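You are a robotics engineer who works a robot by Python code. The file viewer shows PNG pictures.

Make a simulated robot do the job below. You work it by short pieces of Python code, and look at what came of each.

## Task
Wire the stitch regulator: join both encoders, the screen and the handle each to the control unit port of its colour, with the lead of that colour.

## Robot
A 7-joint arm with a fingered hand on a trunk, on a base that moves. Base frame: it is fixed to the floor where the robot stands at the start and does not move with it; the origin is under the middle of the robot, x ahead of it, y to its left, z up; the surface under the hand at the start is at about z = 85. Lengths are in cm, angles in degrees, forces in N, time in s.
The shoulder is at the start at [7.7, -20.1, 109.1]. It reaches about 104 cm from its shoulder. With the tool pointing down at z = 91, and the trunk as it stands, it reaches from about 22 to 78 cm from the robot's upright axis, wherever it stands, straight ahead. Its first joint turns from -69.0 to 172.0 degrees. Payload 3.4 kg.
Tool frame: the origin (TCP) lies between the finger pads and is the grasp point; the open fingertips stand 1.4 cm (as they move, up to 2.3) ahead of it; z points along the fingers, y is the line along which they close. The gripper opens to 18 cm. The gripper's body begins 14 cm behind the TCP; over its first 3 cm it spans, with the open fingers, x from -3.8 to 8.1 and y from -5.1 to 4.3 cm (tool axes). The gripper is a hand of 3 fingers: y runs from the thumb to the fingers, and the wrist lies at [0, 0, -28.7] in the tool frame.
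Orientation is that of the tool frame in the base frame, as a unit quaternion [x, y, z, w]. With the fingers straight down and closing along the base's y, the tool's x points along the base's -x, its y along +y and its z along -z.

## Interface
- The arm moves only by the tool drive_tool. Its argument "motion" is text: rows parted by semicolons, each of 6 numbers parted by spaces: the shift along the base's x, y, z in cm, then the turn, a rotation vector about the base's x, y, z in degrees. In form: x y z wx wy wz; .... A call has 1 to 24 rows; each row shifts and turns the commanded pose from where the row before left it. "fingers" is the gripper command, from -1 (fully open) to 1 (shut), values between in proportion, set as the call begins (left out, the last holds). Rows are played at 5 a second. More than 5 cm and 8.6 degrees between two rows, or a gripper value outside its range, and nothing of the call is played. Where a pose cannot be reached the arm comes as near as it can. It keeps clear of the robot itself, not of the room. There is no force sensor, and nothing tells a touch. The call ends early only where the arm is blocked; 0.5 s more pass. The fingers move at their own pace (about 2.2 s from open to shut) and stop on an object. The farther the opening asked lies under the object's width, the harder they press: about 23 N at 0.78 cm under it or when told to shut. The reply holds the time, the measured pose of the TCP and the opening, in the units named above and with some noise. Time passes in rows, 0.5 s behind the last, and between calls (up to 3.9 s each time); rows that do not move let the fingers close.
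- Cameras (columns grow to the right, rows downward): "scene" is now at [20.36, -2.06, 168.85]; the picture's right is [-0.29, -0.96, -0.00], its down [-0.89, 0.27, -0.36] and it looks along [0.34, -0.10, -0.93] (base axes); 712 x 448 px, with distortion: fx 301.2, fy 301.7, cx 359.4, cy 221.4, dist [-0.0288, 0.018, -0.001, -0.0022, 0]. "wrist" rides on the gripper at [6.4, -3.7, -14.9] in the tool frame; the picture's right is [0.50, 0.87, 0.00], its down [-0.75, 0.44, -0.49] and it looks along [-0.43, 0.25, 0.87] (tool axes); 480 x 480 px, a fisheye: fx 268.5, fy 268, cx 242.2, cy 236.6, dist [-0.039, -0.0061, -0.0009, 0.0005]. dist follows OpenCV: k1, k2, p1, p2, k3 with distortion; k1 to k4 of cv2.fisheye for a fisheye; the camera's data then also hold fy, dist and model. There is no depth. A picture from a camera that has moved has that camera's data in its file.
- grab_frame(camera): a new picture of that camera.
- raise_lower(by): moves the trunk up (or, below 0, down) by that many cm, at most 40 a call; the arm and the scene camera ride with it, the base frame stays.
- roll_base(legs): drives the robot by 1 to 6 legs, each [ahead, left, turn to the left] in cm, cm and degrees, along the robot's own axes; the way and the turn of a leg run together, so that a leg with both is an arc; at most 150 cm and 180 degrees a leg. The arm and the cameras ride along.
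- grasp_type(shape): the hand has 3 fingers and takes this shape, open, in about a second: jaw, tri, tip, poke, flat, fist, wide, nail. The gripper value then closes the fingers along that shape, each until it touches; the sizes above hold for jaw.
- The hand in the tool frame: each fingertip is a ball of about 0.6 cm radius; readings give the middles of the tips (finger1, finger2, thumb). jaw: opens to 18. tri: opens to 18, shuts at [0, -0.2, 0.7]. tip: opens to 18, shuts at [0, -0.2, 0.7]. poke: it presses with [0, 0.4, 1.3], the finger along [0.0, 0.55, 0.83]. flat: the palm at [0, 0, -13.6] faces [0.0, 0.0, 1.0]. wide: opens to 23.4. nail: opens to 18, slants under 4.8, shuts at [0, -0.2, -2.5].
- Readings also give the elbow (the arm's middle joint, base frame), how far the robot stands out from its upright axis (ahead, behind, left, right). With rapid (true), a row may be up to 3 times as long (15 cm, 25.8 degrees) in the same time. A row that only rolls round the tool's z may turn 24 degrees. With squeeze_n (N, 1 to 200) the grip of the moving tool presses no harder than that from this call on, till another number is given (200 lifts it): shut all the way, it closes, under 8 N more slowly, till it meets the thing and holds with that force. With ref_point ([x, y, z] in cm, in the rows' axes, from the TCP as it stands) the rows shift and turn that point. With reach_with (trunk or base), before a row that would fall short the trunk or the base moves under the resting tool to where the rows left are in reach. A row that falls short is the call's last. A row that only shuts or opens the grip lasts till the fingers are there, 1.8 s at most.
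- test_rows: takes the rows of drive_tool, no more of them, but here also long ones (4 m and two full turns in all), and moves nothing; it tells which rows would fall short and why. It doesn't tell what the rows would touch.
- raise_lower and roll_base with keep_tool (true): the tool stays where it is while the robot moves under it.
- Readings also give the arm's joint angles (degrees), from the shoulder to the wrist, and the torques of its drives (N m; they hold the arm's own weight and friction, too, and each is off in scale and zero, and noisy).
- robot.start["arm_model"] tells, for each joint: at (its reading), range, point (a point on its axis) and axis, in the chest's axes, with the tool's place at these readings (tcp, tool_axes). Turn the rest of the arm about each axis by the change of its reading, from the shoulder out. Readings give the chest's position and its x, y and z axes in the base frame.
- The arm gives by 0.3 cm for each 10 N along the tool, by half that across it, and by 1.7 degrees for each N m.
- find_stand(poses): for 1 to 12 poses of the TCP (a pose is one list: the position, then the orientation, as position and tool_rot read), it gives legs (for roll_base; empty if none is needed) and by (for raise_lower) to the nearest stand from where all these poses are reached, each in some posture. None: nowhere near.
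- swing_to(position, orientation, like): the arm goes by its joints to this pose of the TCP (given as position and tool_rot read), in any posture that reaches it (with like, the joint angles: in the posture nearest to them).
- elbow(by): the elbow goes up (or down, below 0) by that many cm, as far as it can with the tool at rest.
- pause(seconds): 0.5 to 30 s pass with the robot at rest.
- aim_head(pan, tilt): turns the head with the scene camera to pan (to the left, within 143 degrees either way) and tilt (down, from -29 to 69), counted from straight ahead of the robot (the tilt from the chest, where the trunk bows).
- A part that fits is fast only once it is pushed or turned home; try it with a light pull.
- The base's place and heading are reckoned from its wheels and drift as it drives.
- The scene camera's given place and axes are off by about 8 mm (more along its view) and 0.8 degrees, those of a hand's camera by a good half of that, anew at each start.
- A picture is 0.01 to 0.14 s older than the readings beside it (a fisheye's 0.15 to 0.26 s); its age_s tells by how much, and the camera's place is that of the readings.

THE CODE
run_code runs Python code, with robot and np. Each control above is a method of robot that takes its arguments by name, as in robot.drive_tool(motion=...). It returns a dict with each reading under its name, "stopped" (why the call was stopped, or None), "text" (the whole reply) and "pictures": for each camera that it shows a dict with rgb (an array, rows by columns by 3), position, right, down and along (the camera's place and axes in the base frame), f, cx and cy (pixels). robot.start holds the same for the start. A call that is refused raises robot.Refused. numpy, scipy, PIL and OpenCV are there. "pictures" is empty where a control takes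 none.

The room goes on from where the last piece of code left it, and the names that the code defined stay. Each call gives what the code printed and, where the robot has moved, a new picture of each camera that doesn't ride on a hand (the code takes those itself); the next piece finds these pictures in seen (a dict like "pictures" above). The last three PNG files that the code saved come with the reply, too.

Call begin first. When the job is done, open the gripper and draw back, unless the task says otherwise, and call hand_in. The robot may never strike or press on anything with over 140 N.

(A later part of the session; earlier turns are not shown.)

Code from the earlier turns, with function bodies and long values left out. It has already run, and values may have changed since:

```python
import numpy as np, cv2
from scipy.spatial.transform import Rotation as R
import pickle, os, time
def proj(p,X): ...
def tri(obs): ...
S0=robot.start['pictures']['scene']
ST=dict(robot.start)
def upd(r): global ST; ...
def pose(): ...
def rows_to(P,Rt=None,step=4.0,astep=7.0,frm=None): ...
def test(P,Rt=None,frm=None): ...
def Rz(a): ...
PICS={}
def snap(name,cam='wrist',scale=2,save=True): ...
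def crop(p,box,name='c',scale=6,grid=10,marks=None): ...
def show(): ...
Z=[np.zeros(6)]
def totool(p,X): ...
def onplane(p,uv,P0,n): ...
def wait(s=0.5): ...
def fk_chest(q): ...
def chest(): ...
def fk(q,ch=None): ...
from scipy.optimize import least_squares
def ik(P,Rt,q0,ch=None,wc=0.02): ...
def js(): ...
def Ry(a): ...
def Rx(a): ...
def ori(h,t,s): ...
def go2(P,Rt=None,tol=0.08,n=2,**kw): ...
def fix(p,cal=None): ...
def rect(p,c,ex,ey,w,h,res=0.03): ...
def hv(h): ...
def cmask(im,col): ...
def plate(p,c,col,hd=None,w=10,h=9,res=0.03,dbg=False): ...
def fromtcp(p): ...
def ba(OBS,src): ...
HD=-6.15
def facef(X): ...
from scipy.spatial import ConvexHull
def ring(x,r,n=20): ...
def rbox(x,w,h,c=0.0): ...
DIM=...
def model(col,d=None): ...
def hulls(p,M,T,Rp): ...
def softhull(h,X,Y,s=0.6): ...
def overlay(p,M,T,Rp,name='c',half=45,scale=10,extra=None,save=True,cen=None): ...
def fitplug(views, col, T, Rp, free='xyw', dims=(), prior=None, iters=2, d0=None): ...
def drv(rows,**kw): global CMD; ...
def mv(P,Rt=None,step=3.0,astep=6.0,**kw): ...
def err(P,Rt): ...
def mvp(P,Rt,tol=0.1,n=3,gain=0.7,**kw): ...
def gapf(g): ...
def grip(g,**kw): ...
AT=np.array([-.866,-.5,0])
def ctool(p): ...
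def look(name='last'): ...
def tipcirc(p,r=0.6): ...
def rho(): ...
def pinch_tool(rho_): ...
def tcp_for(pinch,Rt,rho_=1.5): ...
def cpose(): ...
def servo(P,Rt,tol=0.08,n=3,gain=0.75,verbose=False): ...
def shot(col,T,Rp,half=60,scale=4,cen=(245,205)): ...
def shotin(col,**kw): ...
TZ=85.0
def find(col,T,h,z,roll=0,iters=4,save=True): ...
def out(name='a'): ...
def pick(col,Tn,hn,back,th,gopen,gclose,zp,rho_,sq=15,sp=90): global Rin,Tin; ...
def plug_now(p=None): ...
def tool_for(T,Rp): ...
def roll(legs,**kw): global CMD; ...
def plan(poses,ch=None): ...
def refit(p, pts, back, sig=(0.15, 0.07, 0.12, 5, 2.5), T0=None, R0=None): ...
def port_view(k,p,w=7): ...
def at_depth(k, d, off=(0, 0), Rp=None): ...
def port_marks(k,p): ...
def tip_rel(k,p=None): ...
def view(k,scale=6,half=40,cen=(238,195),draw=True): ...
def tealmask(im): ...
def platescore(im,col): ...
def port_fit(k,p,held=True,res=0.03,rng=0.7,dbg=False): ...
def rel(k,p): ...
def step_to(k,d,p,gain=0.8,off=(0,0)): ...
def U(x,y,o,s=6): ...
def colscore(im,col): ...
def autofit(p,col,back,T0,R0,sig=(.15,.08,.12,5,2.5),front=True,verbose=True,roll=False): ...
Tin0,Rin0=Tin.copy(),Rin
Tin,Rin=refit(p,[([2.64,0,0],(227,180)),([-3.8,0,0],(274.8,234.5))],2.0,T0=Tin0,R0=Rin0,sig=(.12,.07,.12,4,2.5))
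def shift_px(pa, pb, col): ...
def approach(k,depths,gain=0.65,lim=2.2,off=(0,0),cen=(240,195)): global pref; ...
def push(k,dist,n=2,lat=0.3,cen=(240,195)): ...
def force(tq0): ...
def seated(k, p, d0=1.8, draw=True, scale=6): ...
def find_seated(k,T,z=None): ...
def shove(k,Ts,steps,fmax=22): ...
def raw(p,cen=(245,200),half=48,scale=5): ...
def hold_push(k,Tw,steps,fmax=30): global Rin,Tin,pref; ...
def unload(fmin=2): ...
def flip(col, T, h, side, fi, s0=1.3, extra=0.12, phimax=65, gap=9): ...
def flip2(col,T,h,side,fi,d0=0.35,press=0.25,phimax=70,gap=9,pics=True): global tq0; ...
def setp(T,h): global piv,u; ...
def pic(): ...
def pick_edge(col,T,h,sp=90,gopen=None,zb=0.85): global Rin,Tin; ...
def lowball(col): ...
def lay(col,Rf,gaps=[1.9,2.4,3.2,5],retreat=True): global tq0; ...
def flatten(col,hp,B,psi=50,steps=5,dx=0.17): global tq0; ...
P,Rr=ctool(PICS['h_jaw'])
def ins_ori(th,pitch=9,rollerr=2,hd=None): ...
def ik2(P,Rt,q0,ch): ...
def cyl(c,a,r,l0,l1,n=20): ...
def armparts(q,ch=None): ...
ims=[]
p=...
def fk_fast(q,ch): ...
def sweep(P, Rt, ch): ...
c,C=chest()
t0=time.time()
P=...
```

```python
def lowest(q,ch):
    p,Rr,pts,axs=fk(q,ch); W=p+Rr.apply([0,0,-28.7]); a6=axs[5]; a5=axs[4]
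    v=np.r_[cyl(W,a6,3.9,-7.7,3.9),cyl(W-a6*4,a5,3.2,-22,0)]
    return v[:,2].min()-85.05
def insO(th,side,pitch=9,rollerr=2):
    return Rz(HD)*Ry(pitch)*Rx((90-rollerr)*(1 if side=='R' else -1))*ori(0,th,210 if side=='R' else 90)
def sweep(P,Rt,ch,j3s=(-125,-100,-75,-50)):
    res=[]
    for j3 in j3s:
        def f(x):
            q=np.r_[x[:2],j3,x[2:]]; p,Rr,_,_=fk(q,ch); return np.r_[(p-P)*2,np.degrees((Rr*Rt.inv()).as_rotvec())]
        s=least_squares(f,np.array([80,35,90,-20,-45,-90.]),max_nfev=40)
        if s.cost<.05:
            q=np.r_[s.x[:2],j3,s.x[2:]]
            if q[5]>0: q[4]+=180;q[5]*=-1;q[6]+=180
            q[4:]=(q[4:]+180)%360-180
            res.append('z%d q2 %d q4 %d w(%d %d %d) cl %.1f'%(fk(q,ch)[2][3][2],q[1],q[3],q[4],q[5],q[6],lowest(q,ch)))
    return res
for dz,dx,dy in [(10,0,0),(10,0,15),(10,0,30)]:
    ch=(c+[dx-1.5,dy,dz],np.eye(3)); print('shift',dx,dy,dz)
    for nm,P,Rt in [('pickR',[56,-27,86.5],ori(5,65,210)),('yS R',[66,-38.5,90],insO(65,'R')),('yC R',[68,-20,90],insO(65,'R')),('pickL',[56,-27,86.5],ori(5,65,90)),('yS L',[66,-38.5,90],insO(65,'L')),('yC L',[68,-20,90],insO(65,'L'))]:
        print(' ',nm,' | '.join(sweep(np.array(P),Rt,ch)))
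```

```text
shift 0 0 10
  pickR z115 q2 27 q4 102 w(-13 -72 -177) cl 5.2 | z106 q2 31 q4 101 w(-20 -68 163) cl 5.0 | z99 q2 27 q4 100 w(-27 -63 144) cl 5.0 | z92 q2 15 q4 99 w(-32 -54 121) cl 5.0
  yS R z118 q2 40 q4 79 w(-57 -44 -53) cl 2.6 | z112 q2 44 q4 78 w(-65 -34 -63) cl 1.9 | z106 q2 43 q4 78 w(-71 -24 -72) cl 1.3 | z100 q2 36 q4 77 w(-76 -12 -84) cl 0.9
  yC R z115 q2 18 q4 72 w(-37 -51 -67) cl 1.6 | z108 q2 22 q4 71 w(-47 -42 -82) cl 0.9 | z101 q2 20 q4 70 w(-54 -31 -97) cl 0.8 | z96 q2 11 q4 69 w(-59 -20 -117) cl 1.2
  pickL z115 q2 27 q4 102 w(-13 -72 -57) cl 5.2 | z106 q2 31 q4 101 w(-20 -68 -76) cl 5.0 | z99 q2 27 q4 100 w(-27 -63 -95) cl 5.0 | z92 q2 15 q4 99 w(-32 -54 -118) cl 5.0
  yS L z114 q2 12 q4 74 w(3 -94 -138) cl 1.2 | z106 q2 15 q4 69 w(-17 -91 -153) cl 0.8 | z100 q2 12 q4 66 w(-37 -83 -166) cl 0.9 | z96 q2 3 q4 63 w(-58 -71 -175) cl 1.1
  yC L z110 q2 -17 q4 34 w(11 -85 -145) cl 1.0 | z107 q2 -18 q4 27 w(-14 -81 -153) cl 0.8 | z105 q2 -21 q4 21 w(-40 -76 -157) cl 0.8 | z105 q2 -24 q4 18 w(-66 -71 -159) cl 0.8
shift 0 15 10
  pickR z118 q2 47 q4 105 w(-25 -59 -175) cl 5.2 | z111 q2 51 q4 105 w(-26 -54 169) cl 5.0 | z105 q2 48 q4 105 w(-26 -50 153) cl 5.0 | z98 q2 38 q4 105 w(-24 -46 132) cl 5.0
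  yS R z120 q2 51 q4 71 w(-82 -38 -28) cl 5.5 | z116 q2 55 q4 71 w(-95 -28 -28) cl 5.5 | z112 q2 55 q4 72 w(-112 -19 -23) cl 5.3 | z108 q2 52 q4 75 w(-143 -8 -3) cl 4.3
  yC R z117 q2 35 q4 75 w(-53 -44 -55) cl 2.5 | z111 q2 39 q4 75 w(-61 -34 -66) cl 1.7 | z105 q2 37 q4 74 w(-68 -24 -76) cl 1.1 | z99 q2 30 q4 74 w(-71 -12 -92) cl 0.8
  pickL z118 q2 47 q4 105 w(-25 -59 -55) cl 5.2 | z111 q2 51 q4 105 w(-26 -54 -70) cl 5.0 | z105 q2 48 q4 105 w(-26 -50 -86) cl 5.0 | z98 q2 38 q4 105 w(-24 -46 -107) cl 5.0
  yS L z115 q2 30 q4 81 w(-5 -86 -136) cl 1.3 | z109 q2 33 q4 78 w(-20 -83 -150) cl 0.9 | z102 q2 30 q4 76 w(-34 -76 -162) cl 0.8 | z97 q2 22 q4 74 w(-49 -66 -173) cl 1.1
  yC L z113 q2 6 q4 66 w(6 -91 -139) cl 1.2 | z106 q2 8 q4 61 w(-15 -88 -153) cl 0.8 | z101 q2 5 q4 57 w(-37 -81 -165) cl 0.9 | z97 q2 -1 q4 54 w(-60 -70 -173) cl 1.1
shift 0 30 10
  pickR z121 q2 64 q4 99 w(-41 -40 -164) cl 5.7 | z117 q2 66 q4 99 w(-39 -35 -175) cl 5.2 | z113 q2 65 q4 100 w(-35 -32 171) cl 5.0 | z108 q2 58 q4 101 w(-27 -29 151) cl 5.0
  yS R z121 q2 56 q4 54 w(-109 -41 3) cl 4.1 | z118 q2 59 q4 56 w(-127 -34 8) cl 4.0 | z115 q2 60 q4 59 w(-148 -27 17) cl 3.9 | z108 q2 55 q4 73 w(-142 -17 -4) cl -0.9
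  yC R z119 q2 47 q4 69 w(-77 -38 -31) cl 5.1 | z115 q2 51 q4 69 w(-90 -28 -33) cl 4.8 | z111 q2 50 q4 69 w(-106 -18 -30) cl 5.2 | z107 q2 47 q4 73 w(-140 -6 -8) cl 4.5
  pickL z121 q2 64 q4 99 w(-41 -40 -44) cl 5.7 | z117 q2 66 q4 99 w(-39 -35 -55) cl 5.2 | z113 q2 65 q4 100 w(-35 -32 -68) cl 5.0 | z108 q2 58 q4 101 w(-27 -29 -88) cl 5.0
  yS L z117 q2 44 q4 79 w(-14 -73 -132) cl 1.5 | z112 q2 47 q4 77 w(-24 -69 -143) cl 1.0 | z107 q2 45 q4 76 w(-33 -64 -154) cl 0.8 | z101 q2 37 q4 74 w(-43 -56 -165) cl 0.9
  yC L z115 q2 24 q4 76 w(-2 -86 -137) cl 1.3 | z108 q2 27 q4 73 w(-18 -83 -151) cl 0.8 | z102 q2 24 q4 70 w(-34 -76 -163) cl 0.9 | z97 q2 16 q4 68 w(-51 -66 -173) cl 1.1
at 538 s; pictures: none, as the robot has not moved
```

```python
for dz,dx,dy in [(10,0,15),(10,0,28),(18,0,22)]:
    ch=(c+[dx-1.5,dy,dz],np.eye(3)); print('shift',dx,dy,dz)
    for h in [5,25,45,65]:
        print('  h',h,' | '.join(sweep(np.array([56,-27,86.5]),ori(h,65,210),ch,(-140,-120,-100,-80))))
    print('  yS',' | '.join(sweep(np.array([66,-38.5,90]),insO(65,'R'),ch,(-140,-120,-100,-80))))
    print('  yC',' | '.join(sweep(np.array([68,-20,90]),insO(65,'R'),ch,(-140,-120,-100,-80))))
```

```text
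shift 0 15 10
  h 5 z122 q2 42 q4 106 w(-23 -61 -165) cl 5.7 | z116 q2 49 q4 105 w(-25 -58 -178) cl 5.2 | z111 q2 51 q4 105 w(-26 -54 169) cl 5.0 | z107 q2 49 q4 105 w(-26 -51 156) cl 5.0
  h 25 z124 q2 50 q4 96 w(-54 -35 -150) cl 6.6 | z119 q2 56 q4 96 w(-52 -28 -163) cl 5.8 | z115 q2 58 q4 97 w(-47 -23 -177) cl 5.2 | z115 q2 59 q4 105 w(0 -23 133) cl 16.5
  h 45 z127 q2 48 q4 82 w(-113 -26 -96) cl 8.5 | z123 q2 54 q4 85 w(-137 -16 -81) cl 8.2 | z120 q2 60 q4 101 w(-46 -1 179) cl 15.6 | z112 q2 59 q4 98 w(-152 -2 -87) cl 1.9
  h 65 z127 q2 41 q4 67 w(-146 -44 -68) cl 8.1 | z124 q2 48 q4 71 w(-169 -38 -55) cl 8.1 | z120 q2 53 q4 76 w(167 -35 -40) cl 8.3 | z112 q2 52 q4 69 w(160 -40 -49) cl -3.1
  yS z122 q2 47 q4 71 w(-75 -45 -26) cl 5.5 | z119 q2 52 q4 71 w(-85 -36 -28) cl 5.5 | z116 q2 55 q4 71 w(-95 -28 -28) cl 5.5 | z113 q2 55 q4 71 w(-108 -21 -25) cl 5.4
  yC z121 q2 30 q4 76 w(-48 -50 -48) cl 3.2 | z116 q2 36 q4 75 w(-55 -42 -57) cl 2.3 | z111 q2 39 q4 75 w(-61 -34 -66) cl 1.7 | z106 q2 38 q4 74 w(-66 -26 -74) cl 1.2
shift 0 28 10
  h 5 z124 q2 58 q4 100 w(-38 -46 -158) cl 6.0 | z120 q2 63 q4 100 w(-38 -41 -169) cl 5.5 | z116 q2 64 q4 100 w(-36 -38 -178) cl 5.2 | z113 q2 63 q4 101 w(-34 -35 170) cl 5.0
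  h 25 z126 q2 61 q4 86 w(-88 -25 -118) cl 9.6 | z123 q2 66 q4 86 w(-97 -17 -117) cl 9.5 | z122 q2 69 q4 103 w(-27 -13 167) cl 16.4 | z118 q2 68 q4 90 w(-135 -2 -90) cl 8.3
  h 45 z127 q2 56 q4 73 w(-138 -35 -74) cl 8.1 | z121 q2 65 q4 89 w(-134 -24 -94) cl 3.2 | z118 q2 67 q4 86 w(-154 -22 -79) cl 0.4 | z119 q2 67 q4 85 w(158 -22 -30) cl 8.4
  h 65 z124 q2 45 q4 50 w(-152 -61 -63) cl 8.1 | z122 q2 51 q4 54 w(-171 -57 -55) cl 8.1 | z120 q2 55 q4 57 w(171 -55 -47) cl 8.3 | z113 q2 54 q4 52 w(164 -58 -55) cl -2.7
  yS z122 q2 52 q4 56 w(-95 -46 -2) cl 4.3 | z120 q2 57 q4 57 w(-109 -38 0) cl 4.2 | z118 q2 59 q4 58 w(-124 -32 4) cl 4.1 | z114 q2 61 q4 80 w(-99 -23 -34) cl 6.2
  yC z122 q2 41 q4 71 w(-66 -45 -32) cl 5.0 | z118 q2 47 q4 70 w(-76 -36 -36) cl 4.5 | z115 q2 49 q4 70 w(-85 -28 -38) cl 4.2 | z111 q2 49 q4 70 w(-96 -20 -38) cl 4.2
shift 0 22 18
  h 5 z126 q2 45 q4 91 w(-36 -54 -153) cl 6.4 | z122 q2 50 q4 91 w(-39 -48 -164) cl 5.7 | z118 q2 52 q4 90 w(-41 -43 -174) cl 5.3 | z114 q2 51 q4 90 w(-42 -38 174) cl 5.0
  h 25 z128 q2 49 q4 79 w(-75 -35 -127) cl 8.8 | z125 q2 54 q4 79 w(-82 -26 -131) cl 8.4 | z122 q2 57 q4 79 w(-91 -19 -132) cl 8.3 | z121 q2 59 q4 96 w(-26 -15 156) cl 16.9
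  h 45 z129 q2 45 q4 65 w(-121 -38 -87) cl 8.3 | z127 q2 51 q4 68 w(-141 -30 -78) cl 8.2 | z122 q2 57 q4 84 w(-132 -19 -103) cl 5.3 | z122 q2 57 q4 78 w(167 -19 -44) cl 8.3
  h 65 z126 q2 36 q4 42 w(-143 -60 -69) cl 8.1 | z125 q2 42 q4 46 w(-163 -55 -62) cl 8.1 | z123 q2 46 q4 51 w(177 -52 -54) cl 8.2 | z116 q2 45 q4 47 w(167 -54 -61) cl -2.1
  yS z124 q2 42 q4 49 w(-84 -51 -8) cl 4.5 | z122 q2 46 q4 49 w(-99 -43 -7) cl 4.5 | z120 q2 49 q4 50 w(-114 -37 -5) cl 4.4 | z118 q2 50 q4 52 w(-131 -31 0) cl 4.2
  yC z123 q2 30 q4 60 w(-61 -50 -32) cl 5.0 | z120 q2 35 q4 59 w(-73 -42 -37) cl 4.4 | z117 q2 38 q4 59 w(-85 -33 -39) cl 4.1 | z114 q2 38 q4 59 w(-100 -25 -38) cl 4.2
at 538 s; pictures: none, as the robot has not moved
```

```python
mv([50,-25,100],ori(84,0,90),fingers=gapf(3))
upd(robot.raise_lower(by=14,keep_tool=True)); wait(.5); CMD=list(pose()); js()
roll([[0,15,0]],keep_tool=True)
def ikq(P,Rt,q0,j3=None,ch=None):
    j3=q0[2] if j3 is None else j3
    def f(q):
        p,Rr,_,_=fk(q,ch); return np.r_[(p-np.array(P))*2,np.degrees((Rr*Rt.inv()).as_rotvec()),(q[2]-j3)*.05]
    s=least_squares(f,np.array(q0,float),max_nfev=60); return s.x
def hand_low(P,Rt): return (np.array(P)+Rt.apply([[0,0,1.4],[5,2.9,-7],[-5,2.9,-7],[0,-5.8,-7],[7.7,-4.4,-14],[0,0,-16]]))[:,2].min()-1
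def qpath(qs,Ps=None,run=False,da=6):
    # joint-space way (orientation) through qs; positions along straight lines between the ends' TCPs
    qs=[np.array(ST['joint angles'])]+[np.array(q,float) for q in qs]; poses=[]
    for qa,qb in zip(qs[:-1],qs[1:]):
        n=int(np.ceil(np.abs(qb-qa).max()/da*1.3))+1; Pa,Pb=fk(qa)[0],fk(qb)[0]
        for i in range(1,n+1):
            q=qa+(qb-qa)*i/n; P,Rr,pts,_=fk(q); poses.append((P,Rr,q))
    if not run:
        for P,Rr,q in poses[::max(1,len(poses)//8)]+poses[-1:]: print(np.round(P),np.round(q),'low %.1f %.1f'%(hand_low(P,Rr)-85,lowest(q,None)))
        return
    off=CMD[0]-fk(qs[0])[0]; frm=CMD; rows=[]
    for P,Rr,q in poses: rows+=rows_to(P+off,Rr,4,8,frm); frm=(P+off,Rr)
    for i in range(0,len(rows),12):
        drv(rows[i:i+12]); print(ST['joint angles'],ST['position'])
qpick=ikq([55,-27,96],ori(15,65,210),[90,45,-120,100,140,45,10]); print(qpick)
qmid=ikq([55,-15,104],ori(70,60,210),[90,45,-120,85,0,40,110]); print(qmid)
print(ST['joint angles']); qpath([qpick])
```

```text
[50.06, -24.76, 100.36] [83.7, 17.8, -84.3, 69.0, -97.4, 91.1, -34.0] [29.55, -54.15, 129.11] [-9.05, -25.34, 133.02]
[-9.74, -9.38, -0.3]
[50.17, -24.18, 100.28] [83.0, 35.8, -83.5, 77.6, -96.5, 90.8, -43.4] [25.25, -49.47, 129.23] [-8.92, -10.1, 133.1]
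[  88.91   53.49 -120.    117.6   173.87   47.42  -15.8 ]
[  89.28   50.79 -120.     90.35   -7.26   25.98  140.64]
[83.0, 35.8, -83.5, 77.6, -96.5, 90.8, -43.4]
[ 48. -22. 101.] [ 83.  36. -84.  78. -92.  90. -43.] low 13.5 40.1
[ 38. -12. 107.] [ 84.  38. -88.  83. -60.  85. -40.] low 20.2 38.5
[ 32.  -6. 119.] [ 84.  40. -93.  88. -29.  80. -36.] low 30.9 37.7
[ 33.  -5. 132.] [ 85.  42. -97.  92.   3.  75. -33.] low 39.4 36.5
[ 41.  -7. 141.] [  86.   44. -101.   97.   34.   70.  -30.] low 41.0 33.0
[ 52. -12. 141.] [  87.   46. -105.  102.   66.   65.  -27.] low 39.4 30.4
[ 62. -18. 133.] [  87.   48. -110.  106.   97.   60.  -24.] low 34.8 26.1
[ 65. -24. 118.] [  88.   51. -114.  111.  129.   55.  -20.] low 25.7 20.7
[ 60. -27. 102.] [  89.   53. -118.  116.  160.   50.  -17.] low 14.0 18.3
[ 55. -27.  96.] [  89.   53. -120.  118.  174.   47.  -16.] low 9.4 17.8
at 547 s; pictures: scene
```

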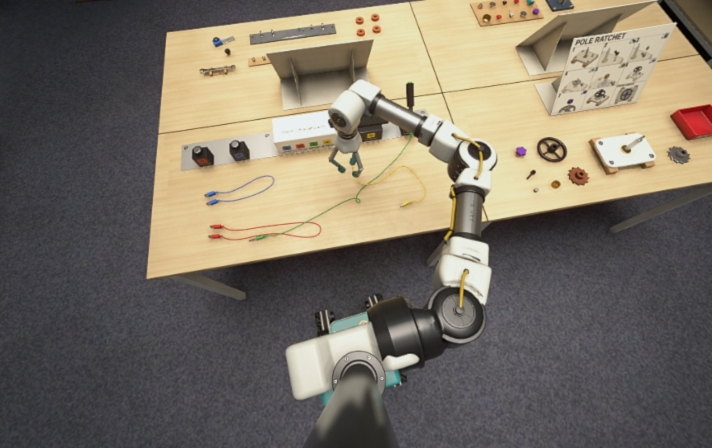

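```python
for j3 in [-70,-95,-120]:
    for z in [86.5,91]:
        print(j3,z,[ (h,np.round(ikq([55.5,-27,z],ori(h,65,210),[80,45,j3,100,140-h,45,10+h])[4:]).astype(int).tolist()) for h in [5,15,25,35,45]])
    print('  ins',[np.round(ikq(P,insO(65,'R'),[80,45,j3,70,100,35,140])).astype(int).tolist() for P in ([66,-38.5,90],[60,-37.8,90],[68,-20,90])])
```

```text
-70 86.5 [(5, [168, 50, -39]), (15, [172, 35, -43]), (25, [180, 19, -53]), (35, [199, 2, -71]), (45, [81, -5, 36])]
-70 91 [(5, [174, 53, -41]), (15, [179, 38, -47]), (25, [189, 21, -60]), (35, [179, 97, 114]), (45, [65, -7, 54])]
  ins [[41, 53, -70, 86, 110, 19, 107], [36, 59, -70, 97, 116, 25, 100], [44, 37, -70, 85, 140, 26, 71]]
-95 86.5 [(5, [167, 55, -22]), (15, [165, 41, -24]), (25, [162, 26, -25]), (35, [155, 11, -22]), (45, [99, 5, 27])]
-95 91 [(5, [173, 57, -26]), (15, [172, 42, -29]), (25, [172, 26, -33]), (35, [177, 9, -42]), (45, [30, 2, 91])]
  ins [[56, 53, -95, 86, 113, 30, 116], [53, 59, -95, 97, 116, 35, 109], [60, 37, -95, 86, 138, 38, 90]]
-120 86.5 [(5, [168, 61, -5]), (15, [161, 48, -6]), (25, [151, 35, -4]), (35, [135, 23, 7]), (45, [99, 17, 36])]
-120 91 [(5, [173, 62, -8]), (15, [167, 48, -11]), (25, [159, 33, -10]), (35, [146, 20, -3]), (45, [109, 12, 28])]
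  ins [[72, 49, -120, 86, 117, 41, 124], [71, 56, -120, 97, 119, 45, 117], [74, 31, -120, 85, 141, 49, 106]]
at 547 s; pictures: none, as the robot has not moved
```

```python
c,C=chest(); print(c,C)
def ikv(P,Rt,q0,j3,ch):
    q=ikq(P,Rt,q0,j3,ch); p,Rr,pts,_=fk(q,ch)
    if q[5]<0: q[4]+=180;q[5]*=-1;q[6]+=180
    q[4]=(q[4]+90)%360-90; q[6]=(q[6]+180)%360-180
    return ('X' if np.linalg.norm(p-P)>.3 else '')+'(%d|%d %d %d)'%(q[3],q[4],q[5],q[6])
for dx,dy in [(-10,0),(-10,8),(-16,0),(-16,8),(0,10),(0,18)]:
  ch=(c+[dx,dy,0],C)
  for j3 in [-85,-120]:
    print(dx,dy,j3,'pick',*[ikv(np.array([55.5,-27,z]),ori(h,65,210),[80,45,j3,80,140,45,10],j3,ch) for h,z in [(5,86.5),(5,91),(15,86.5),(15,91)]],'ins',*[ikv(np.array(P),insO(65,'R'),[80,45,j3,70,100,35,140],j3,ch) for P in ([66,-38.5,90],[68,-20,90])])
```

```text
[ -8.92 -10.1  133.1 ] [[ 1.    0.    0.01]
 [-0.    1.   -0.  ]
 [-0.01  0.    1.  ]]
-10 0 -85 pick (88|173 42 -31) (93|179 44 -35) (86|175 27 -36) (91|183 29 -42) ins (60|88 20 137) (60|127 22 98)
-10 0 -120 pick (89|173 48 -3) (94|178 48 -7) (88|163 36 -2) (93|170 36 -7) ins (60|108 35 143) (59|134 36 120)
-10 8 -85 pick (87|173 34 -30) (92|180 35 -35) (84|173 19 -34) (88|185 20 -44) ins (45|58 27 170) (60|112 20 113)
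-10 8 -120 pick (89|167 41 -1) (93|173 41 -7) (87|155 29 3) (92|163 28 -4) ins (48|91 37 162) (59|123 35 129)
-16 0 -85 pick (74|177 34 -34) (80|183 37 -38) (71|181 19 -41) (76|190 22 -49) ins X(19|54 30 -178) (28|84 18 141)
-16 0 -120 pick (75|175 39 -2) (80|181 40 -7) (75|164 28 1) (80|171 28 -5) ins (20|84 35 178) (25|112 27 148)
-16 8 -85 pick (73|177 26 -34) (78|185 29 -40) (68|183 10 -44) (71|199 11 -58) ins X(20|67 34 -174) (21|64 23 167)
-16 8 -120 pick (75|169 33 0) (80|176 33 -6) (74|153 23 9) (79|163 22 0) ins X(20|84 37 -175) (19|95 29 166)
0 10 -85 pick (106|165 41 -24) (110|172 42 -29) (103|162 27 -25) (107|172 27 -32) ins (76|83 26 143) (85|126 27 96)
0 10 -120 pick (107|161 49 -3) (111|167 49 -8) (105|151 36 -1) (110|159 34 -8) ins (76|99 40 143) (85|129 43 115)
0 18 -85 pick (102|161 32 -19) (106|170 32 -26) (99|153 18 -14) (102|167 16 -27) ins (60|59 33 169) (82|110 24 114)
0 18 -120 pick (103|154 40 0) (108|162 38 -7) (101|140 28 8) (105|150 25 -1) ins (62|84 43 162) (81|117 40 126)
at 547 s; pictures: none, as the robot has not moved
```

```python
ch=(c,C)
for j3 in [-70,-95,-120]:
    print(j3,*[str(h)+ikv(np.array([55.5,-27,86.5]),ori(h,65,210),[80,45,j3,80,0,35,110],j3,ch) for h in [55,70,85,100]],' B:',*[str(h)+ikv(np.array([37,-43,86.5]),ori(h,65,210),[80,65,j3,80,0,35,110],j3,ch) for h in [70,105]])
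for j3 in [-80,-110]:
    print(j3,*[ikv(np.array([57,-30,93]),Rz(h)*Ry(pt)*Rx(rl)*ori(0,65,210),[80,45,j3,80,60,35,110],j3,ch) for h,pt,rl in [(70,0,0),(55,-10,0),(45,-15,10),(30,-10,30),(15,0,55),(0,5,75),(HD,9,88)]])
```

```text
-70 55(73|-21 28 130) 70(54|-29 53 129) 85(21|-36 82 119) 100X(3|-36 95 109)  B: 70(75|-10 56 108) 105(27|-44 104 102)
-95 55(80|11 22 107) 70(58|-6 48 118) 85(26|-13 77 116) 100X(12|15 91 106)  B: 70(77|0 55 102) 105(30|-25 100 98)
-120 55(86|46 23 81) 70(64|17 46 105) 85(32|8 74 110) 100X(16|39 91 103)  B: 70(79|10 54 95) 105(34|-8 97 94)
-80 (58|-22 54 131) (77|6 33 110) (83|27 29 100) (96|56 17 93) (104|110 11 72) (107|132 26 73) (108|134 34 83)
-110 (63|2 49 118) (82|35 34 90) (88|55 34 82) (98|78 26 81) (104|107 24 83) (108|127 38 87) (109|132 46 97)
at 547 s; pictures: none, as the robot has not moved
```

```python
ims=[]
mv([56,-27,91],ori(97,0,90),fingers=gapf(6))
YA,hA=find('y',[57.7,-26.3,0],7,85.87,roll=90)
pick_edge('y',YA,hA,zb=.85)
def set_edge(col,XY,h,sp=90,zb=.85):
    Rt=ori(h+90,0,sp); P=np.r_[XY,TZ+.05+zb+.7]
    mv(P+[0,0,2.2],Rt,step=2,astep=5); servo(P+[0,0,.8],Rt,n=1); servo(P+[0,0,.03],Rt,n=1)
    grip(3.6,squeeze_n=200); mv(CMD[0]+[0,0,3],step=1,fingers=gapf(5))
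    return find(col,P+hv(h)*1.4+hv(h+90)*.4,h,TZ+.03+DIM[col]['W']/2,roll=90)
YA,hA=set_edge('y',[55,-25],68); ims=ims[-2:]; out(); js()
```

```text
find [ 56.72 -27.52  85.87] 2.6 95.6
find [ 57.73 -27.49  85.87] 5.8 43.7
down (array([ 0.04, -0.08,  0.01]), array([0.01, 0.18, 0.34]))
find [ 57.64 -27.44  85.87] 6.9 53.2
plug centre from TCP: along -0.05 left 0.42
ct [ 56.5  -28.03  89.04] gap 1.27 (array([0.83, 0.75, 1.34]), array([0.49, 0.49, 0.73])) [24.53, 2.14, 8.0, 1.55, 0.9, -0.08, -0.14]
 autofit dx,dy,dz,pitchdown,yaw,roll [-0.18 -0.06  0.09 -2.68  1.7  -8.91] present 0.93
find [ 55.56 -24.    85.87] 60.3 42.3
[54.99, -24.92, 89.34] [76.5, 29.3, -87.6, 60.7, -98.8, 80.1, -126.5] [26.47, -45.4, 124.79] [-8.91, -10.07, 133.14]
at 568 s; pictures: scene, a.png
```

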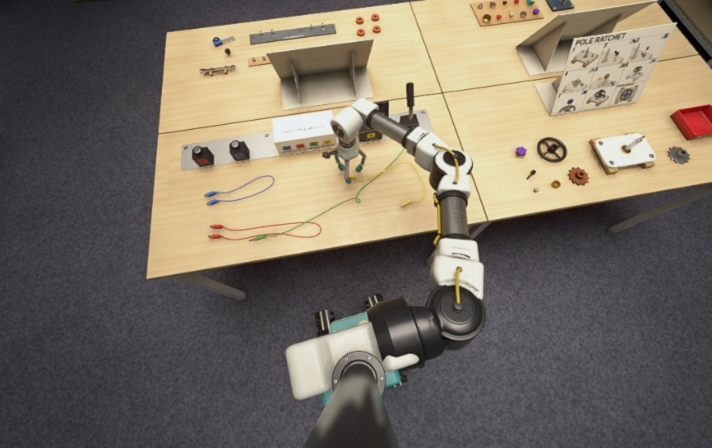

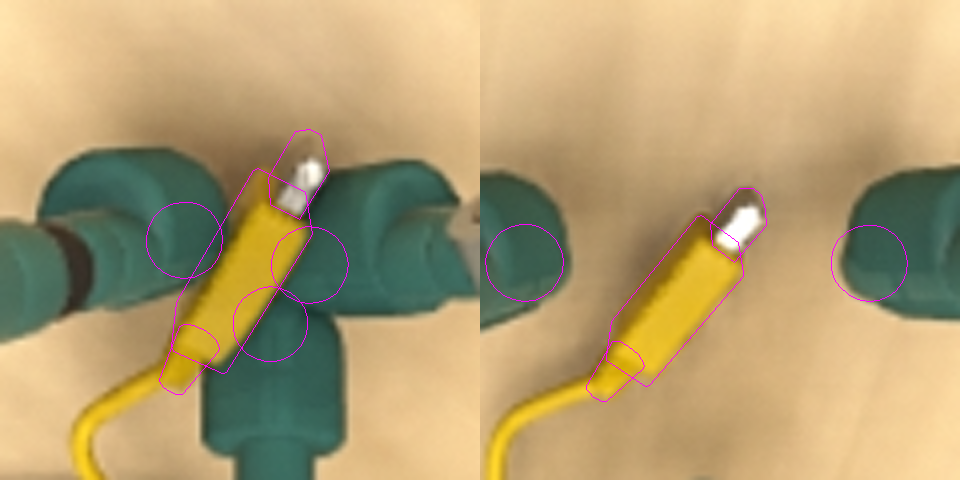

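```python
mv(CMD[0]+[-2,0,6]); upd(robot.elbow(by=5)); CMD=list(pose()); js()
qh=ikq([54,-27,93],ori(62,65,210),[75,48,-110,75,25,33,97]); print(qh)
qm=ikq([52,-24,97],ori(85,40,210),[75,40,-105,70,-60,50,100]); print(qm)
qpath([qm,qh])
```

```text
[52.84, -24.86, 95.44] [90.1, 32.3, -104.2, 69.6, -85.5, 76.3, -121.6] [26.62, -47.49, 132.43] [-8.97, -10.08, 133.46]
[  67.55   58.94 -110.     84.74   10.52   29.42  112.04]
[  81.38   49.68 -105.     72.38  -45.32   55.08  156.08]
[ 52. -25.  96.] [  90.   33. -104.   70.  -85.   76. -117.] low 8.2 35.3
[ 51. -24.  95.] [  89.   35. -104.   70.  -79.   73.  -77.] low 7.7 33.7
[ 51. -23.  95.] [  87.   38. -104.   70.  -73.   70.  -37.] low 7.5 32.2
[ 50. -23.  95.] [  86.   40. -105.   71.  -67.   67.    4.] low 7.7 30.8
[ 50. -23.  95.] [  85.   43. -105.   71.  -62.   64.   44.] low 8.1 29.4
[ 51. -23.  96.] [  84.   45. -105.   72.  -56.   61.   84.] low 8.7 28.1
[ 51. -23.  96.] [  82.   48. -105.   72.  -50.   57.  125.] low 9.4 26.9
[ 52. -23.  97.] [  79.   51. -106.   74.  -37.   51.  150.] low 10.4 23.9
[ 54. -24.  96.] [  71.   57. -109.   82.   -1.   35.  121.] low 9.1 14.7
[ 54. -27.  93.] [  68.   59. -110.   85.   11.   29.  112.] low 6.4 11.8
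at 570 s; pictures: scene
```

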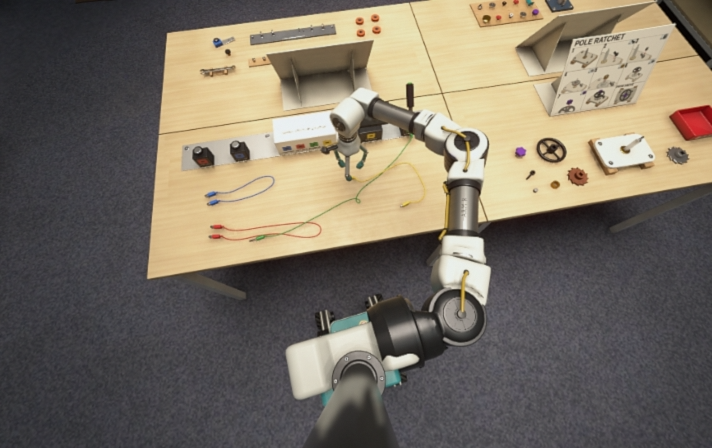

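```python
ims=[]
qpath([qh],run=True); wait(.5); js(); print(lowest(np.array(ST['joint angles']),None))
YA,hA=find('y',YA,hA,85.87,roll=90); out(); snap('w')
```

```text
[81.8, 39.0, -99.6, 73.1, -67.4, 68.3, -66.1] [47.7, -18.75, 94.14]
[75.9, 45.2, -99.4, 76.5, -46.9, 57.3, -10.1] [46.81, -15.37, 95.69]
[71.5, 51.2, -102.3, 79.9, -24.7, 45.1, 44.2] [49.72, -16.91, 96.74]
[68.8, 57.4, -108.2, 84.3, 1.2, 32.3, 95.8] [53.46, -23.99, 94.68]
[68.1, 59.4, -110.1, 85.9, 10.3, 28.5, 112.4] [54.17, -27.17, 93.09]
[54.17, -27.16, 93.12] [68.1, 59.5, -110.0, 85.9, 10.3, 28.4, 112.4] [12.27, -61.48, 123.72] [-9.15, -10.25, 133.26]
12.211687473511404
find [ 55.27 -24.78  85.87] 53.9 54.9
at 584 s; pictures: scene, a.png, w.png
```

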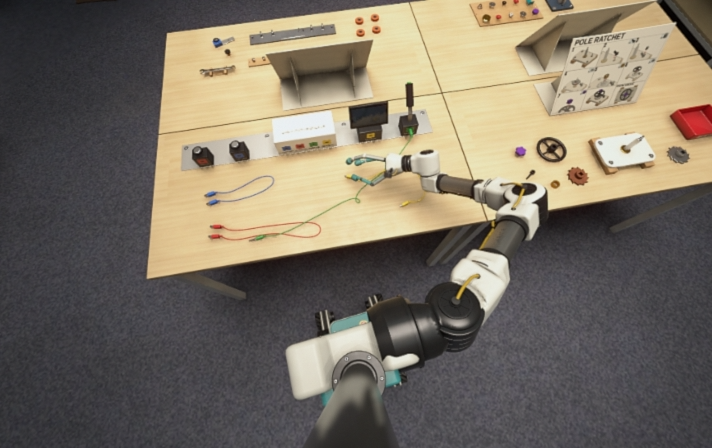

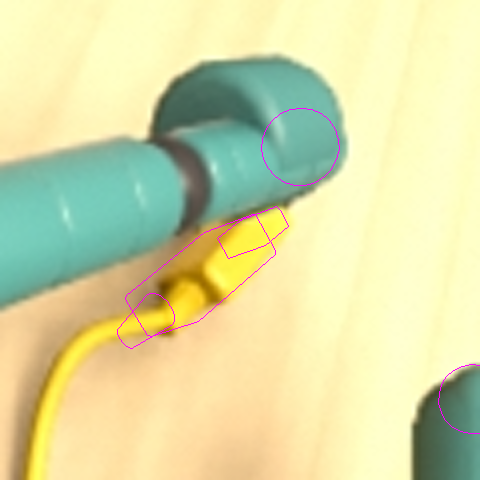

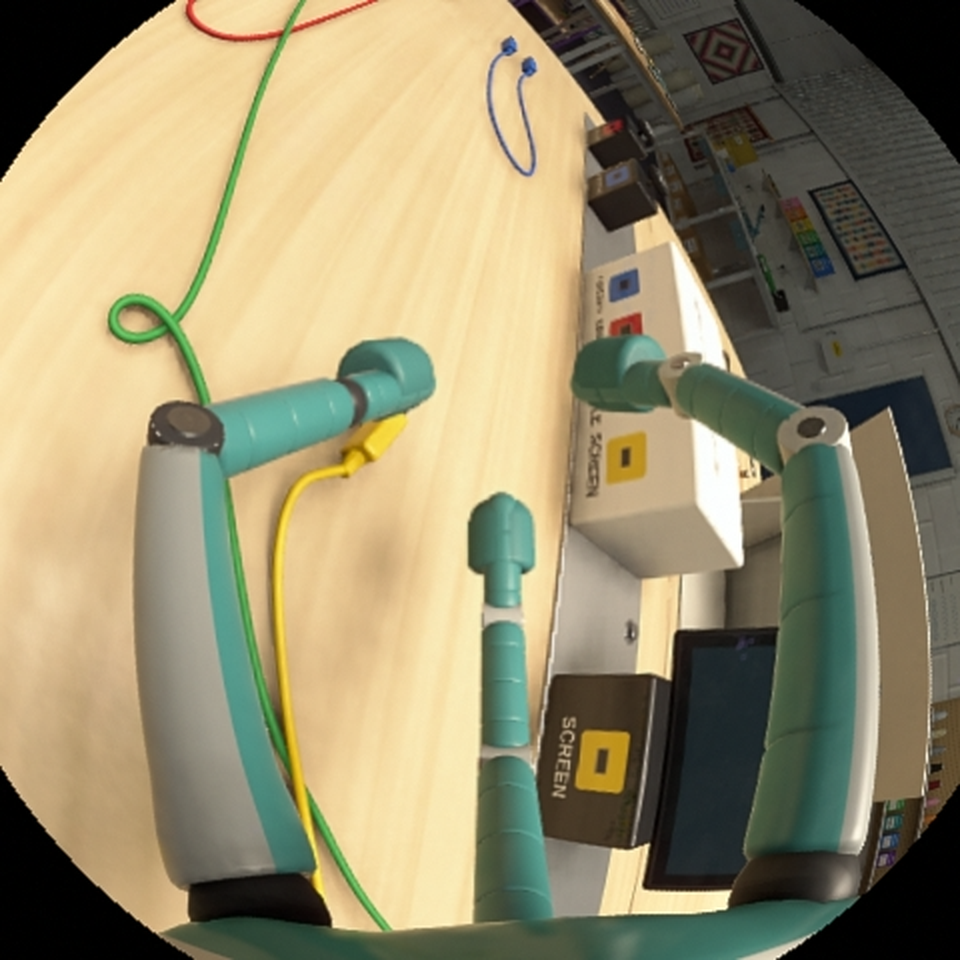

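```python
def pinch210(r): return AT*0.5*r+np.array([0,0,.7])
def hoverF(col,T,h,th,back,zp,r,gopen,dz):
    Rt=ori(h,th,210); pin=np.array(T)-hv(h)*back; pin[2]=zp
    return pin-Rt.apply(pinch210(r))+[0,0,dz],Rt
ims=[]
YA,hA=np.array([55.56,-24.0,85.87]),60.3
grip(3.6)
servo(*hoverF('y',YA,hA,65,2.15,86.0,1.15,2.6,2.2),n=2)
YA,hA=find('y',YA,hA,85.87,roll=90)
grip(2.7)
print(servo(*hoverF('y',YA,hA,65,2.15,86.0,1.15,2.6,0.8),n=2))
YA,hA=find('y',YA,hA,85.87,roll=90)
print(servo(*hoverF('y',YA,hA,65,2.15,86.0,1.15,2.6,0.05),n=2)); js()
YA2,hA2=find('y',YA,hA,85.87,roll=90)
out()
```

```text
find [ 55.49 -24.07  85.87] 57.3 53.5
(array([ 0.03, -0.04, -0.02]), array([ 0.21,  0.2 , -0.04]))
find [ 55.43 -24.2   85.87] 58.4 84.4
(array([-0.01,  0.14, -0.09]), array([-0.04, -0.17,  0.07]))
[54.05, -26.49, 86.98] [57.1, 56.0, -102.8, 83.1, 16.0, 24.7, 103.5] [12.21, -60.1, 119.36] [-9.12, -10.22, 133.32]
find [ 55.61 -23.88  85.87] 61.9 60.6
at 594 s; pictures: scene, a.png
```

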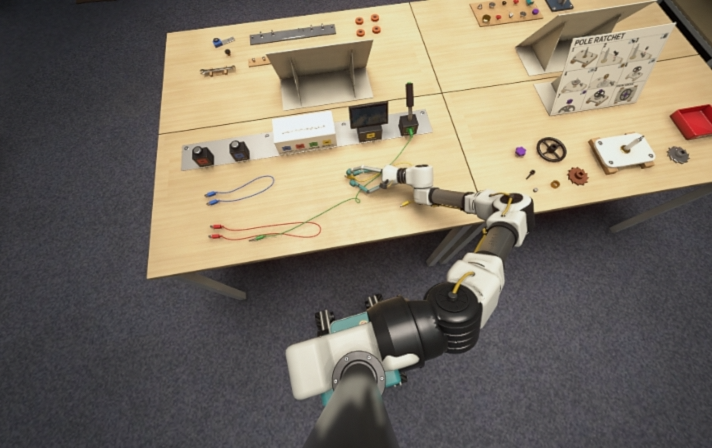

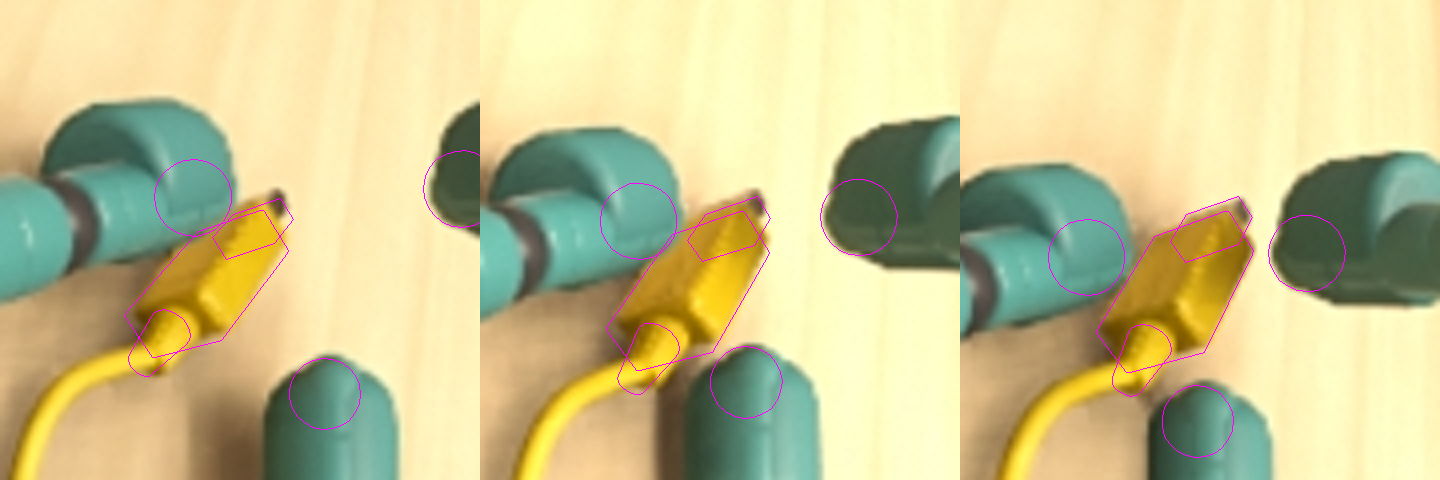

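```python
ims=[]
YA=np.array([55.58,-23.95,85.87]);hA=60
Pt,Rt=hoverF('y',YA,hA,65,2.1,86.0,1.15,2.6,0.0); print(servo(Pt,Rt,n=2))
def closeF(col,T,h,g,sq=25):
    global Tin,Rin,Tin0,Rin0
    grip(g,squeeze_n=4); wait(.5); drv(Z,squeeze_n=sq); wait(.5)
    P0,R0=cpose(); Tin=R0.inv().apply(T-P0)
    # the pinch centres and squares the plug: put it on the hand's plane of symmetry
    n=np.cross(AT,[0,0,1.]); Rin=R0.inv()*Rz(h)*Rx(-90); zt=Rin.apply([0,0,1.]); n=n*np.sign(n@zt)
    piv=Tin+Rin.apply([-2.1,0,0]); piv-=n*(piv@n); Rin=R.align_vectors([n],[zt])[0]*Rin; Tin=piv+Rin.apply([2.1,0,0])
    Tin0,Rin0=Tin.copy(),Rin
    print('pinch point in plug frame',Rin.inv().apply(pinch210(1.15)-Tin))
closeF('y',YA,hA,0.8)
p=shotin('y',cen=(255,205),half=48,scale=5)
mv(CMD[0]+[0,0,2],step=.6); wait(.5); p=shotin('y',cen=(255,205),half=48,scale=5); autofit(p,'y',2.1,Tin,Rin,roll=True)
wait(2); p=shotin('y',cen=(255,205),half=48,scale=5); out()
```

```text
(array([-0.01, -0.25, -0.09]), array([0.11, 0.4 , 0.17]))
pinch point in plug frame [-1.85 -0.15  0.  ]
ct [ 54.38 -25.85  86.83] gap 1.1 (array([0.84, 1.03, 0.98]), array([0.7 , 0.7 , 0.62])) [16.25, 7.77, 7.66, 1.5, -0.08, 0.43, -0.13]
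ct [ 54.4  -25.96  88.8 ] gap 1.11 (array([0.84, 1.03, 0.98]), array([0.7 , 0.7 , 0.62])) [16.48, 6.57, 7.77, 1.59, 0.03, 0.6, -0.17]
 autofit dx,dy,dz,pitchdown,yaw,roll [-0.    0.01 -0.24  0.16  6.55 -6.53] present 0.81
ct [ 54.4  -25.95  88.79] gap 1.06 (array([0.84, 1.01, 1.13]), array([0.7 , 0.66, 0.59])) [16.95, 7.12, 7.9, 1.56, -0.04, 0.45, -0.1]
at 602 s; pictures: scene, a.png
```

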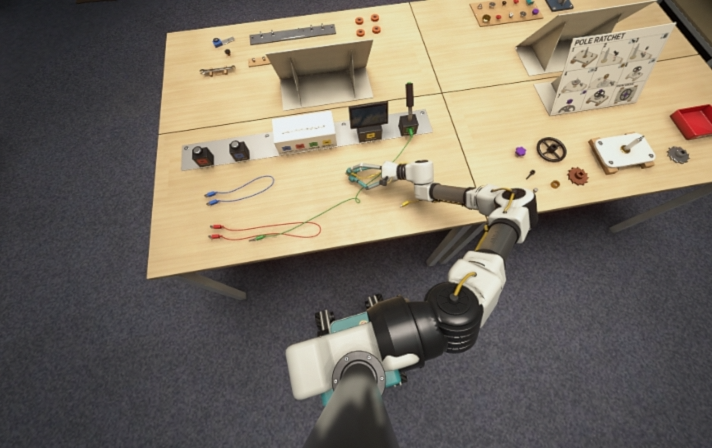

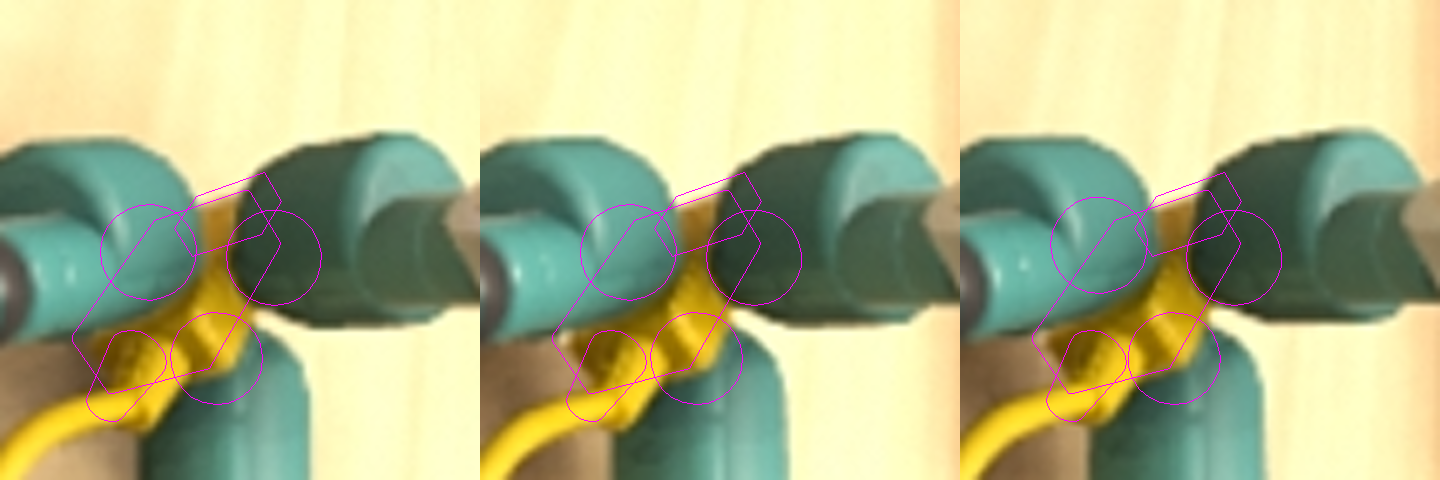

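```python
def plugR(h,pt,rl): return Rz(h)*Ry(pt)*Rx(rl-90)
way=[([56,-25,92],plugR(60,0,0)),([56,-27,93],plugR(48,-12,5)),([56,-30,94],plugR(30,-10,30)),([57,-32,94],plugR(15,0,55)),([58,-34,93.5],plugR(0,5,75)),([59,-35.5,93],plugR(HD,9,88))]
qq=np.array(ST['joint angles'])
for T,Rp in way:
    P,Rt=tool_for(T,Rp); qq=ikq(P,Rt,qq); print(np.round(qq),round(lowest(qq,None),1),round(hand_low(P,Rt)-85,1))
for T,Rp in way:
    mv(*tool_for(T,Rp),step=2,astep=4); js()
wait(.5); p=look('h1'); crop(p,(205,165,295,255),'c',11,grid=5); snap('w')
```

```text
[  65.   59. -106.   85.    9.   27.  114.] 11.7 6.4
[  61.   62. -106.   95.   54.   27.   76.] 9.5 5.8
[  62.   66. -106.  103.   76.   25.   81.] 10.7 4.9
[  66.   67. -106.  107.  101.   22.   88.] 11.2 4.6
[  65.   65. -106.  109.  121.   34.   92.] 8.8 3.9
[  64.   63. -106.  108.  125.   40.  103.] 7.3 3.6
[54.76, -26.84, 93.19] [68.3, 59.3, -110.0, 87.4, 12.7, 25.6, 111.3] [12.82, -61.16, 123.71] [-9.07, -10.24, 133.32]
[54.55, -28.84, 93.62] [44.1, 61.9, -84.9, 93.5, 33.3, 23.2, 90.4] [7.0, -61.96, 118.3] [-9.11, -10.26, 133.32]
[54.22, -31.62, 94.66] [34.2, 65.2, -72.2, 102.3, 53.6, 15.6, 95.0] [3.8, -63.2, 118.08] [-9.14, -10.26, 133.32]
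[54.97, -33.47, 94.6] [8.7, 56.1, -31.9, 108.2, 72.8, -8.0, 95.6] [-1.33, -60.8, 110.97] [-9.2, -10.27, 133.11]
[55.72, -34.84, 94.23] [-3.6, 31.6, -9.0, 109.2, 51.3, -20.0, 117.5] [-6.75, -49.45, 99.87] [-9.19, -9.98, 133.04]
[56.74, -36.32, 93.63] [-3.7, 21.8, -2.9, 107.9, 48.5, -22.7, 125.9] [-6.7, -44.0, 97.4] [-9.17, -9.96, 133.05]
at 613 s; pictures: scene, c.png, w.png
```

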